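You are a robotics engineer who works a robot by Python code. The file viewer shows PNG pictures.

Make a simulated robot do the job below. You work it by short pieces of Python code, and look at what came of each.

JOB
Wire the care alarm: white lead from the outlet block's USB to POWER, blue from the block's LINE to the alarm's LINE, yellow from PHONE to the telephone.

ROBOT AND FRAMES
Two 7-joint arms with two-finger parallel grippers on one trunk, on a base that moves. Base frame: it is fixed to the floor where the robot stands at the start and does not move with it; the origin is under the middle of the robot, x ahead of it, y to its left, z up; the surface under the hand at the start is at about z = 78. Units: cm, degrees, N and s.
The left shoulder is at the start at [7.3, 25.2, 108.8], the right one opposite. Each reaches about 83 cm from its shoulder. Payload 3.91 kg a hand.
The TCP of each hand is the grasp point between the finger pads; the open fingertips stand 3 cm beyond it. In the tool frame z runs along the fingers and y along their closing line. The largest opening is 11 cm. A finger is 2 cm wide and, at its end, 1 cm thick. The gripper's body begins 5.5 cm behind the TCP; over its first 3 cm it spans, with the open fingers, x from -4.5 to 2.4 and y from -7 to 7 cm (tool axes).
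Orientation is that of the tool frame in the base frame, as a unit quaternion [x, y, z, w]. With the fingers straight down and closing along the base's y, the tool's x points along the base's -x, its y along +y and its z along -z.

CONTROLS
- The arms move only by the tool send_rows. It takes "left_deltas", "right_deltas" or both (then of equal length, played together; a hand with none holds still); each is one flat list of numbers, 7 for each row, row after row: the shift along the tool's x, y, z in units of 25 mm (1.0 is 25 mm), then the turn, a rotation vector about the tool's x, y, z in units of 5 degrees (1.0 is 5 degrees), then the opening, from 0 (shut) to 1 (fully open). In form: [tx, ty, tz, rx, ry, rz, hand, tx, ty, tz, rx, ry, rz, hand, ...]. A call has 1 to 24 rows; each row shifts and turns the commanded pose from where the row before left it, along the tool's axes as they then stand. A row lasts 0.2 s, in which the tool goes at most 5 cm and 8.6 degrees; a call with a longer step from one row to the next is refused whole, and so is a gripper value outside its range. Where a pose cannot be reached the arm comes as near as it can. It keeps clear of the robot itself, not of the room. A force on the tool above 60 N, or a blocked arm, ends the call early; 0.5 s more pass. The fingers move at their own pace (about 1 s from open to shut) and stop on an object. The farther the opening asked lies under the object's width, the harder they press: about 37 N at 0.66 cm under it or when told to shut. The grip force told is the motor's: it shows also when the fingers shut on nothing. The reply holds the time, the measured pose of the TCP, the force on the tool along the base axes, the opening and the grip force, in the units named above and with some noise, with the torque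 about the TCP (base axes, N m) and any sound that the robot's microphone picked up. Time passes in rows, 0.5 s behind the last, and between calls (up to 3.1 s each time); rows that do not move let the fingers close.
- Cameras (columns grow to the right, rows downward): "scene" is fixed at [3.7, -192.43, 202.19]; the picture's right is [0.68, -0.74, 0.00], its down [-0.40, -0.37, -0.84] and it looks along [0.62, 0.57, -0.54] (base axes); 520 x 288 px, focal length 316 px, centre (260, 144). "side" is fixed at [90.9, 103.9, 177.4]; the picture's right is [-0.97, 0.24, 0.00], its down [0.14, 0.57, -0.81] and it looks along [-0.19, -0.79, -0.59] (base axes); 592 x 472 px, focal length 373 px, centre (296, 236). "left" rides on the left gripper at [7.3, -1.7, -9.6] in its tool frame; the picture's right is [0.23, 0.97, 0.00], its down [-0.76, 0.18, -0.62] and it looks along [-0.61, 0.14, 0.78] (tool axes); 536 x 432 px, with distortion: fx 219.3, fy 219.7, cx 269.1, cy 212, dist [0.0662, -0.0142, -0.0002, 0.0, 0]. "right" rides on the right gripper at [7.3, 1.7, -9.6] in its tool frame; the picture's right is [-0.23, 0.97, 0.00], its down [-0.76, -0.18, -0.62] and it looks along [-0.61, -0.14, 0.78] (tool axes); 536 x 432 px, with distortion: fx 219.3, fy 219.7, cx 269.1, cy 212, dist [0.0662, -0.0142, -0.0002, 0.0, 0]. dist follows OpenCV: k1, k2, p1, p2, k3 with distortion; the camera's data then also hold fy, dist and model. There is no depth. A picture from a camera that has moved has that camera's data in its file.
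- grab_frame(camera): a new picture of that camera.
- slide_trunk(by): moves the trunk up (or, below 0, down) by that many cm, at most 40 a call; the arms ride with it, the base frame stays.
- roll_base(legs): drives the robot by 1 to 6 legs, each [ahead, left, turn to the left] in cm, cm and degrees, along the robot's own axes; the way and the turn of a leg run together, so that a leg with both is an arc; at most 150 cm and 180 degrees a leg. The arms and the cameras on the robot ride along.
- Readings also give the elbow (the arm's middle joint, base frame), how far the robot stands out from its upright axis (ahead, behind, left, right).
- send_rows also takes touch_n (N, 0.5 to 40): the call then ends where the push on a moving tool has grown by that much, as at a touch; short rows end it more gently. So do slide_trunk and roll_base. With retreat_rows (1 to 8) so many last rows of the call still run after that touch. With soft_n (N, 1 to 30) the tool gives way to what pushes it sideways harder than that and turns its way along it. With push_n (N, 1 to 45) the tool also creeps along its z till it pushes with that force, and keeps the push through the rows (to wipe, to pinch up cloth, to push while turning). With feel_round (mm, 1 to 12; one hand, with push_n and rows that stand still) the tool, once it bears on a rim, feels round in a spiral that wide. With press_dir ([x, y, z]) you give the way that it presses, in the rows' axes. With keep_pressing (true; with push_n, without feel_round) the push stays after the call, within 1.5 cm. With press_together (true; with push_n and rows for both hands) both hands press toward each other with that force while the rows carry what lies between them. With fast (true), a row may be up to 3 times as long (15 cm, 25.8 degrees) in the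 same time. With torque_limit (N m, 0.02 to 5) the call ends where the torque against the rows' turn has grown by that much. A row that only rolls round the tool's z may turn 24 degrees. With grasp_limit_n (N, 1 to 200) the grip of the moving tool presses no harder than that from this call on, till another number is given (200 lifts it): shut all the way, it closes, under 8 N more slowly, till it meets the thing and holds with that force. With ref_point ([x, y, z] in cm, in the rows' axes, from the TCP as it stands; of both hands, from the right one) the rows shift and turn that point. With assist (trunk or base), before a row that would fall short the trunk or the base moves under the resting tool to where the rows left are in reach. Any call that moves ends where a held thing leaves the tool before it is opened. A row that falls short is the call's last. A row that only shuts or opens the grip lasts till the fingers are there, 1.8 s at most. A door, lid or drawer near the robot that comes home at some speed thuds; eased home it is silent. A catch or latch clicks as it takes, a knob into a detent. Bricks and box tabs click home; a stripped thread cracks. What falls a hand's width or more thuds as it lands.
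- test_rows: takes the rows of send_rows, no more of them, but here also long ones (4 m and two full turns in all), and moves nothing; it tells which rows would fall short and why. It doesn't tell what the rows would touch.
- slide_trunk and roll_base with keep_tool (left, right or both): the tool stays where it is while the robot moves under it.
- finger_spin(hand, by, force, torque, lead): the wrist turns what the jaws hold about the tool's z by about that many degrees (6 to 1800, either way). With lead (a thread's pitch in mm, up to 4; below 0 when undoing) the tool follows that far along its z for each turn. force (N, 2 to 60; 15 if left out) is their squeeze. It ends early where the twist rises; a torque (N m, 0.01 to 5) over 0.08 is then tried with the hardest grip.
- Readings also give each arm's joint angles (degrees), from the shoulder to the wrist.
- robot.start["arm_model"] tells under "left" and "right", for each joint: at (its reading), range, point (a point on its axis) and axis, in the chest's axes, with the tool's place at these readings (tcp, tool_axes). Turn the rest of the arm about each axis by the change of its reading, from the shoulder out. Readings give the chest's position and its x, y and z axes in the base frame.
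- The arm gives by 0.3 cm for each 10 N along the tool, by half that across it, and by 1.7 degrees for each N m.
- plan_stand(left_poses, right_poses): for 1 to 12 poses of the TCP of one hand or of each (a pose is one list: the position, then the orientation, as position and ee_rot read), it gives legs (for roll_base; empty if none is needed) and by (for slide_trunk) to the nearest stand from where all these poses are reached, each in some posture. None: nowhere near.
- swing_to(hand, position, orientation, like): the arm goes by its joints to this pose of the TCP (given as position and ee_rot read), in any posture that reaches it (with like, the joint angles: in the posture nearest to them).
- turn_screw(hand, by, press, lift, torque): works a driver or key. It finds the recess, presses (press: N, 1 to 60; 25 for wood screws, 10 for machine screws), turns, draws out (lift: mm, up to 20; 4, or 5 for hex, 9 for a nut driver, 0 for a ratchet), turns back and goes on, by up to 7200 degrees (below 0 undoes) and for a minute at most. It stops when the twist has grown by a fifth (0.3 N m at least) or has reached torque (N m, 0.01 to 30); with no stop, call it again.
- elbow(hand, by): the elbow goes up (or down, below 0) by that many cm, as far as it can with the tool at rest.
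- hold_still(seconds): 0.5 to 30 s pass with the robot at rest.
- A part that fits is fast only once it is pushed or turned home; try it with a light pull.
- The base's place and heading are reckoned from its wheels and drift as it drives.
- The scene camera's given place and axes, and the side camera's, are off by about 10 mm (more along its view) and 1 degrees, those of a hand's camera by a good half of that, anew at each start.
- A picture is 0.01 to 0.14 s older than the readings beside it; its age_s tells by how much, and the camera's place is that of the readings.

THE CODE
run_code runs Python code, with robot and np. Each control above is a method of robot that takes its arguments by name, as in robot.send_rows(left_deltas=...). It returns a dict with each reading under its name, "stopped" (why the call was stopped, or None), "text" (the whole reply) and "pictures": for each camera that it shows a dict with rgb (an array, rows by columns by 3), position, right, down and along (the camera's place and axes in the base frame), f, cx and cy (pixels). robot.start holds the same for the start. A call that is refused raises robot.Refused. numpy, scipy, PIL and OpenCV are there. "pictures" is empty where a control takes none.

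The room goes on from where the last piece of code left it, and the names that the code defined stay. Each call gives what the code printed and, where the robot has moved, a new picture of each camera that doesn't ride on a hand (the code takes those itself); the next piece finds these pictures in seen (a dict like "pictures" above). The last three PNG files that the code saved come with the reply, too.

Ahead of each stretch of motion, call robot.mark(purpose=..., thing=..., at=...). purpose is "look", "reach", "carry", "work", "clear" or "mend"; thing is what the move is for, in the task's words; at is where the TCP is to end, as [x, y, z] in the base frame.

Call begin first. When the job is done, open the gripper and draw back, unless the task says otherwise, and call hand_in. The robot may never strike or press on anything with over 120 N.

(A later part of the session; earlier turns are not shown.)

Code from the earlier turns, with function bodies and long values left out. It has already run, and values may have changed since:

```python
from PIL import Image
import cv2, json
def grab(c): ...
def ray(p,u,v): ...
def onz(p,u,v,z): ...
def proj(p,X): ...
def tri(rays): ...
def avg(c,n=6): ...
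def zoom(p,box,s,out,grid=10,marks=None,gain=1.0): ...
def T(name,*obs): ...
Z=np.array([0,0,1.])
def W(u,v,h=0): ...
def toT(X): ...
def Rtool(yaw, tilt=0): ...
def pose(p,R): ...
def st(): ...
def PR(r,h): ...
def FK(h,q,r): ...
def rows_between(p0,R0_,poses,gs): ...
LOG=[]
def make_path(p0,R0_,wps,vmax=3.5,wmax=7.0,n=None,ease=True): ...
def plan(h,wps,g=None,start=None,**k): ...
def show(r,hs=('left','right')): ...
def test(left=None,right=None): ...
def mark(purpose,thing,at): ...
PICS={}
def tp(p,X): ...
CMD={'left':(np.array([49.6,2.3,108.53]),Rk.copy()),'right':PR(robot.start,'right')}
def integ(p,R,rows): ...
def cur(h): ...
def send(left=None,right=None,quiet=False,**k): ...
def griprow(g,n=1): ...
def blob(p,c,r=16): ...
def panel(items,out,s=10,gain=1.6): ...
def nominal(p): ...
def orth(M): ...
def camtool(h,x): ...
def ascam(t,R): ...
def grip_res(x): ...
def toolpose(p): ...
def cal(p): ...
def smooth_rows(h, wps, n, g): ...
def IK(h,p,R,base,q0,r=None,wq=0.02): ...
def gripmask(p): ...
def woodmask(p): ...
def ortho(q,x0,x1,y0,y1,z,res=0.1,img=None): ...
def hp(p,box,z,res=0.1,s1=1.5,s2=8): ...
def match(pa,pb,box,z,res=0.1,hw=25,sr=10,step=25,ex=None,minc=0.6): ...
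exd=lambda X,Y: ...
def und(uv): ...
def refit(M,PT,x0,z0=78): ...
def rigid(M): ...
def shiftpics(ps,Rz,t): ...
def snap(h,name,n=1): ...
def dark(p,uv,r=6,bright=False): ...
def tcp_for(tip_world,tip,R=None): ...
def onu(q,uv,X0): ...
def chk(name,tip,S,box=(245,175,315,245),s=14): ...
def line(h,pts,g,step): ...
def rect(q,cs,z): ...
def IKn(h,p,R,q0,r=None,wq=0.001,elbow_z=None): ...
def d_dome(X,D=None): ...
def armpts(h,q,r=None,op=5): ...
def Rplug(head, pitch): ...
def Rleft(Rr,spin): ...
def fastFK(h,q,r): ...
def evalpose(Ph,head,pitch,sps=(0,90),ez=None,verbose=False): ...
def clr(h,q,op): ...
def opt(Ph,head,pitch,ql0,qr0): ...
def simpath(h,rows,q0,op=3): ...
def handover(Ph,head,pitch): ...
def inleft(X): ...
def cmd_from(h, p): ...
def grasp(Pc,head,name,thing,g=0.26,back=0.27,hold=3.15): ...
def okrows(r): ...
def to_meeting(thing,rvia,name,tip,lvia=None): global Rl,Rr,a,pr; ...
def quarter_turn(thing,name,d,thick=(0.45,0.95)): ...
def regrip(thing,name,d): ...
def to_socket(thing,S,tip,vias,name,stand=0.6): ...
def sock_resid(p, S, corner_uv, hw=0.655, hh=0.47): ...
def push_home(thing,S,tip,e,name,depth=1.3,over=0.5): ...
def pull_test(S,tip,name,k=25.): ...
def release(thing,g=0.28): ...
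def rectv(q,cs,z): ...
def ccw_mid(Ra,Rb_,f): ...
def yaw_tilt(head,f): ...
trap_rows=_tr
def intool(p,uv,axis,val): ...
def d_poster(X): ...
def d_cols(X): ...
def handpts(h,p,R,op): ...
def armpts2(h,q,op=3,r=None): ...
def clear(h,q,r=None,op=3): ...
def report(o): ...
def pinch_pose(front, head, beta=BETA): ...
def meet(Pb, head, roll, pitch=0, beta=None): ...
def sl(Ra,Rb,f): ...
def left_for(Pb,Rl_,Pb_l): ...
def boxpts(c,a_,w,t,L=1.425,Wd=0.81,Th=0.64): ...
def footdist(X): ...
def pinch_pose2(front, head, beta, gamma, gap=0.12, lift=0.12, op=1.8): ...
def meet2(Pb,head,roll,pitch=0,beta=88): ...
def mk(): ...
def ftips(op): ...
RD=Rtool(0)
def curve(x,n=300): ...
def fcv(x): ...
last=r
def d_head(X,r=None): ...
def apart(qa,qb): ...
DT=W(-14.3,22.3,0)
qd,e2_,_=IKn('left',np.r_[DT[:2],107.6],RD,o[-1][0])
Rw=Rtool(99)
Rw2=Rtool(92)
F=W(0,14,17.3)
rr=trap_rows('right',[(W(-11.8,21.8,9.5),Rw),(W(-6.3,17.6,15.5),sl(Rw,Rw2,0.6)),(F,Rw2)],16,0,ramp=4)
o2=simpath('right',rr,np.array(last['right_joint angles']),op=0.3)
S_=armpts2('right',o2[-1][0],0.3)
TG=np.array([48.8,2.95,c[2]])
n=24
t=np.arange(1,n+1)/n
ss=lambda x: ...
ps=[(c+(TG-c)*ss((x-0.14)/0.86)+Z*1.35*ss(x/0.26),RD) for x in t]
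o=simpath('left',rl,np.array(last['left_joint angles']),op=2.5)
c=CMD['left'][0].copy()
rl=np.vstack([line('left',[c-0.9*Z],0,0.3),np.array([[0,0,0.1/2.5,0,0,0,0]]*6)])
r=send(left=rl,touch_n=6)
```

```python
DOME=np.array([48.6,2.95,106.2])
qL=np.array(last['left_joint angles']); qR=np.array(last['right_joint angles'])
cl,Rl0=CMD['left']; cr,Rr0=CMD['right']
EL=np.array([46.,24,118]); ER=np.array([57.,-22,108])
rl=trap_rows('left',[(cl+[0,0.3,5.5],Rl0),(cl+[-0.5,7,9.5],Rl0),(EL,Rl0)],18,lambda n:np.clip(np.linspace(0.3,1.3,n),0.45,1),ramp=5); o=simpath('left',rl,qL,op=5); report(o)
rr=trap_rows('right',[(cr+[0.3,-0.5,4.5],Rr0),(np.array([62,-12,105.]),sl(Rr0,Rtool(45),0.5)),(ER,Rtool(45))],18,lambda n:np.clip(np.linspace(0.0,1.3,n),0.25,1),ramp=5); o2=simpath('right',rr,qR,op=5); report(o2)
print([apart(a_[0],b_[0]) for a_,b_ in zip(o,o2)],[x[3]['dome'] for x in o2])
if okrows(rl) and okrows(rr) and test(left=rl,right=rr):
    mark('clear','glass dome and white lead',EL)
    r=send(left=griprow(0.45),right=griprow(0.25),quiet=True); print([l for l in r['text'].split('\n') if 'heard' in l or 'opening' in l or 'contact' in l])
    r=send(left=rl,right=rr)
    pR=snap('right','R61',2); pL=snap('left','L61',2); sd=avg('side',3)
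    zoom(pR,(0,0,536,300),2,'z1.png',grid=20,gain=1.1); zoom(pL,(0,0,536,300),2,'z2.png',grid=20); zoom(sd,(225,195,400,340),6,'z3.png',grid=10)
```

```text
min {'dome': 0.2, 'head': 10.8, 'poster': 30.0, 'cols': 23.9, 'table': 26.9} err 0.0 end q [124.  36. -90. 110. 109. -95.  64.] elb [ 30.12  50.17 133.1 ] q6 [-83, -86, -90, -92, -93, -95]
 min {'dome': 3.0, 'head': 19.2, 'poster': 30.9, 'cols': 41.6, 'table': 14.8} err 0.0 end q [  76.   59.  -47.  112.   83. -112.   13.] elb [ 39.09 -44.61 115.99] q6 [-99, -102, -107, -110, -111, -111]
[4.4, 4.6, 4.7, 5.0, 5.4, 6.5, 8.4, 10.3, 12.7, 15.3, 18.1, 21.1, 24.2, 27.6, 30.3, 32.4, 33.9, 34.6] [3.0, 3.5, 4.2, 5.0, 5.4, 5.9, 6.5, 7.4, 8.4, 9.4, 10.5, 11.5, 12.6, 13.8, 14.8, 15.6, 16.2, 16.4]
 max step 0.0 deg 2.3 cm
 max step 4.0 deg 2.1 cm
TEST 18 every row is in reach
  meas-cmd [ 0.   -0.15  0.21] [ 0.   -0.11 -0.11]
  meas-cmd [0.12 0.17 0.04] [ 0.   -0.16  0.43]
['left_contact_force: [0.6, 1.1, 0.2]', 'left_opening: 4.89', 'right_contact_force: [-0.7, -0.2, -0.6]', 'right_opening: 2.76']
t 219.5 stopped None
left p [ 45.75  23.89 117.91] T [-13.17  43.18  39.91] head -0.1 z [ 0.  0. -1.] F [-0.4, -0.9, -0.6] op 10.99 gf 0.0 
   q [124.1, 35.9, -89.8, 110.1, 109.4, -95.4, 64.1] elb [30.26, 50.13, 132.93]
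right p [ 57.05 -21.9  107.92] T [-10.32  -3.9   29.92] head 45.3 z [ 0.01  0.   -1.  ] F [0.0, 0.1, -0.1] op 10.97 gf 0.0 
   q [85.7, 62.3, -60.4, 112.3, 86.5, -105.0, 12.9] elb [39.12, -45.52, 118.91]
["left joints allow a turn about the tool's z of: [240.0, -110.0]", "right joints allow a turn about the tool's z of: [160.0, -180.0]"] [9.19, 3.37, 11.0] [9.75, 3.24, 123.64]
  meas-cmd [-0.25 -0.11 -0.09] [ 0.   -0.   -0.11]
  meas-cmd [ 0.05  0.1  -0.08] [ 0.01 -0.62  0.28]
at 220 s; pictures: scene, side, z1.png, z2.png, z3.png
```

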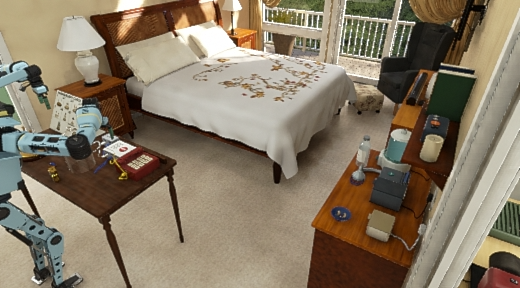

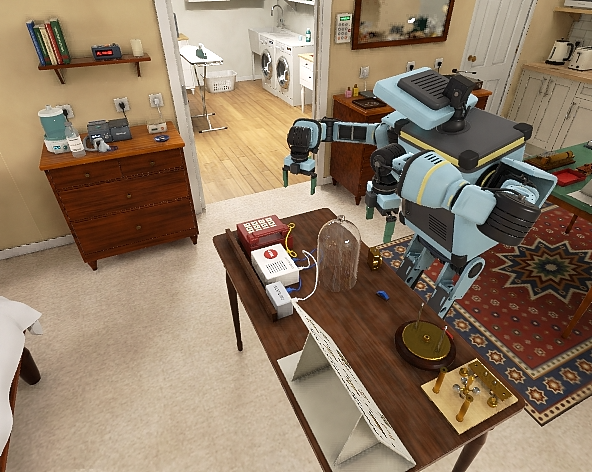

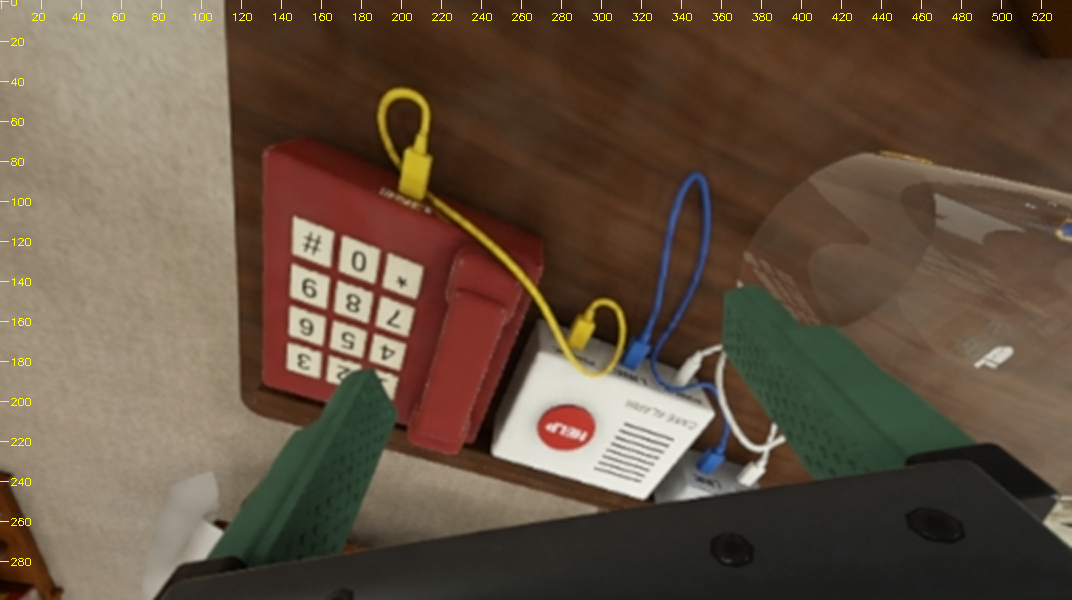

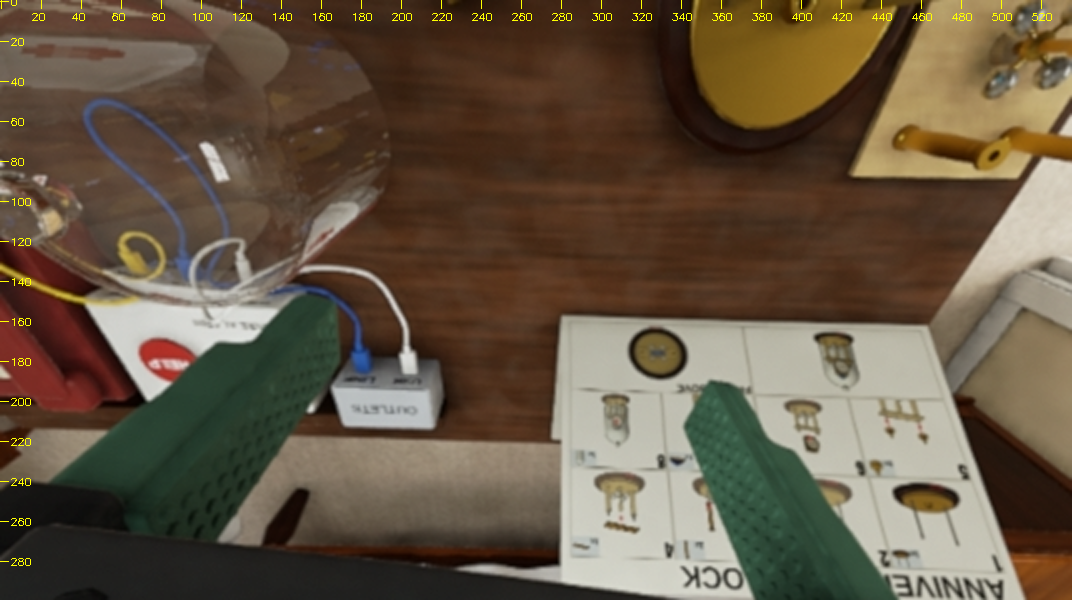

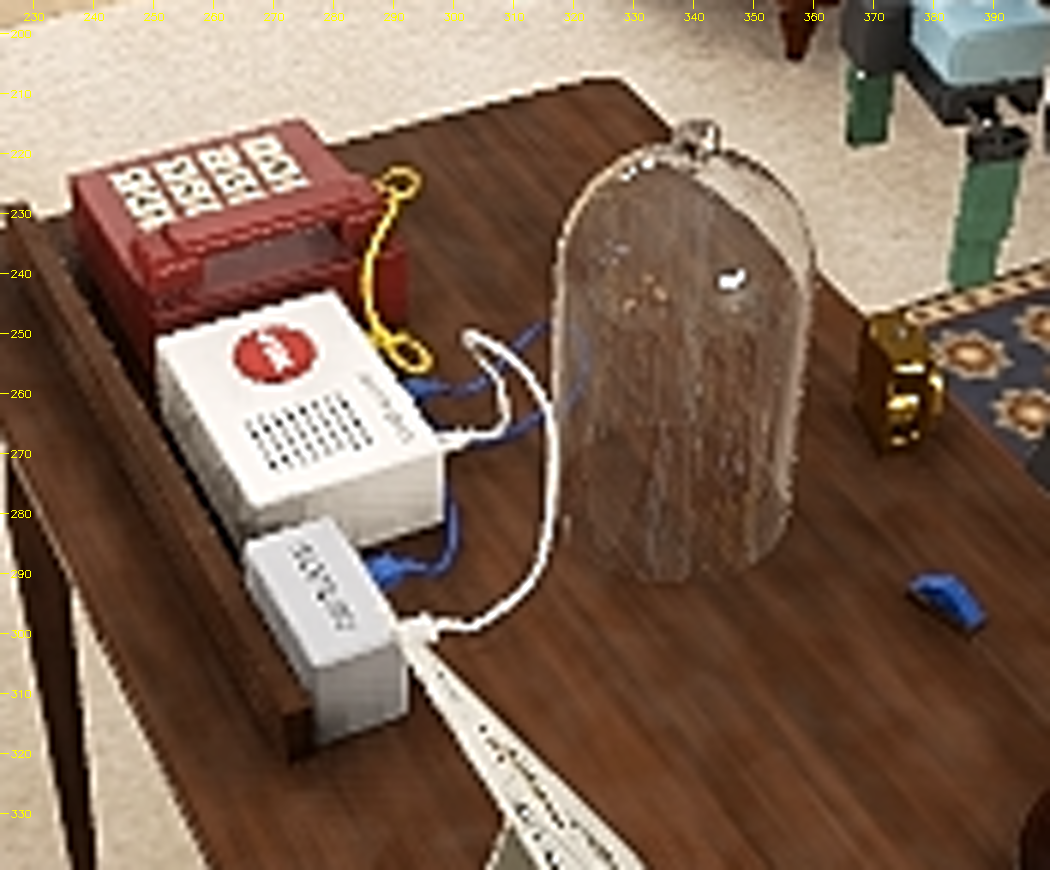

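```python
st0=robot.start['pictures']['side']['rgb']; now=avg('side',3)['rgb']
A=cv2.resize(st0[195:472,215:530],None,fx=2,fy=2,interpolation=cv2.INTER_CUBIC); B=cv2.resize(now[195:472,215:530],None,fx=2,fy=2,interpolation=cv2.INTER_CUBIC); Image.fromarray(np.hstack([A,B])).save('z1.png')
pR=snap('right','R62',4); pL=snap('left','L62',4)
zoom(pR,(265,135,405,255),8,'z2.png',grid=10,gain=1.2); zoom(pL,(150,150,235,220),12,'z3.png',grid=10,gain=1.1)
# rear end of the POWER plug's body, before and after the loop was handled
print('POWER rear then',toT(onz(cal(PICS['R40']),368,150,78+4.1)).round(2),'now',toT(onz(cal(PICS['R60']),300,115,78+4.0)).round(2))
print([l for r_ in LOG[-12:] for l in r_['text'].split('\n') if 'heard' in l])
```

```text
POWER rear then [-3.08 14.48  4.1 ] now [-2.82 14.11  4.  ]
['heard: snap']
at 220 s; pictures: z1.png, z2.png, z3.png
```

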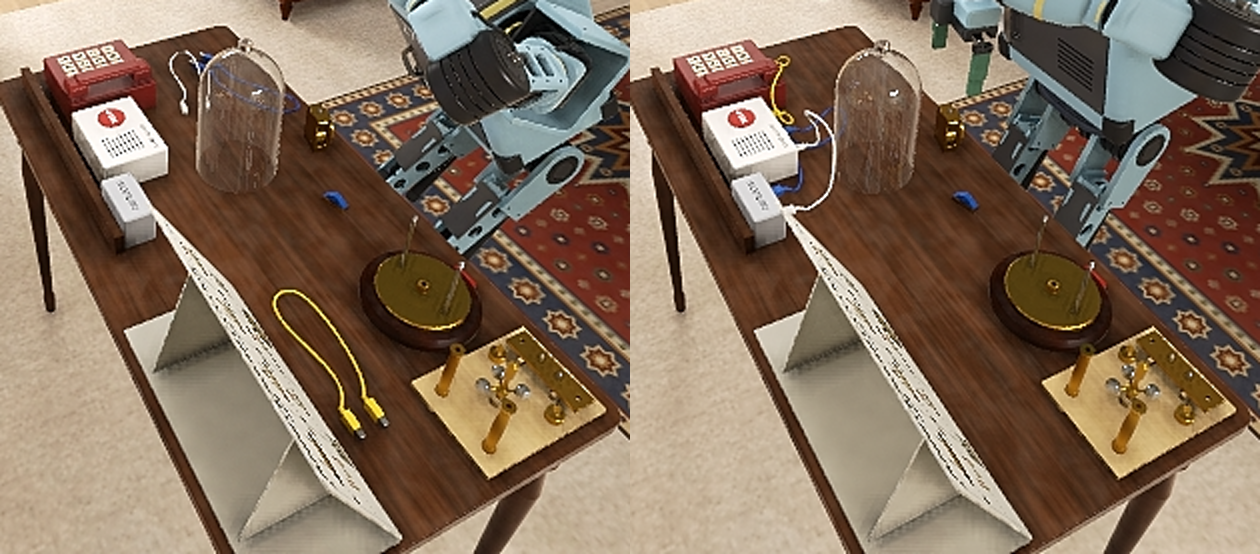

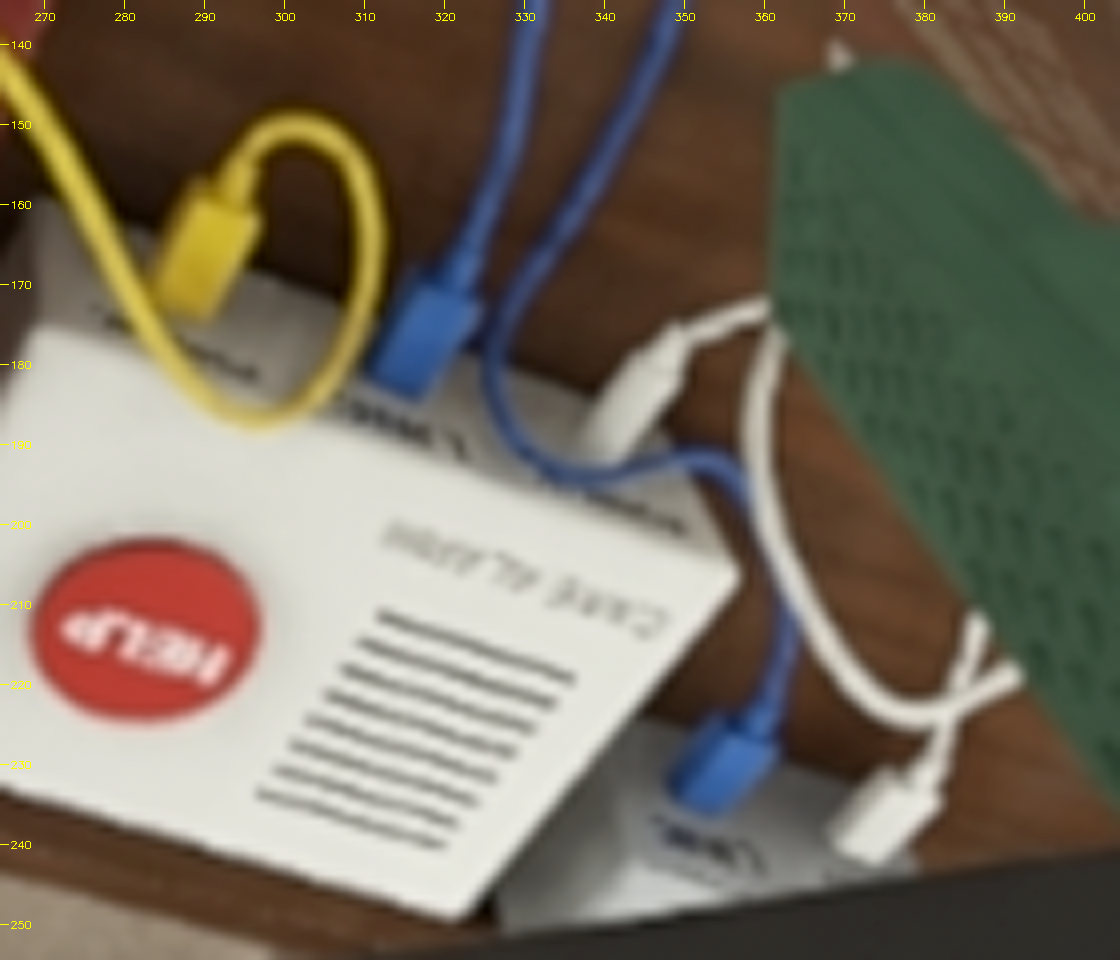

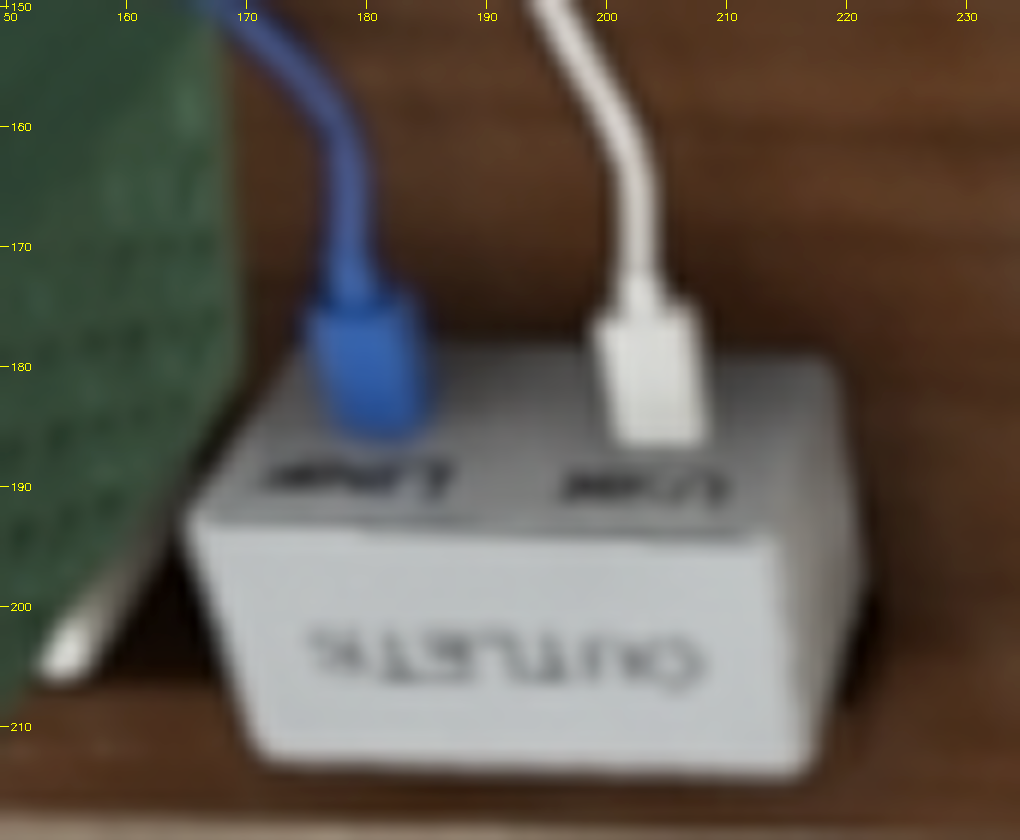

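Request:
hand_in()

```text
Handed in.
```

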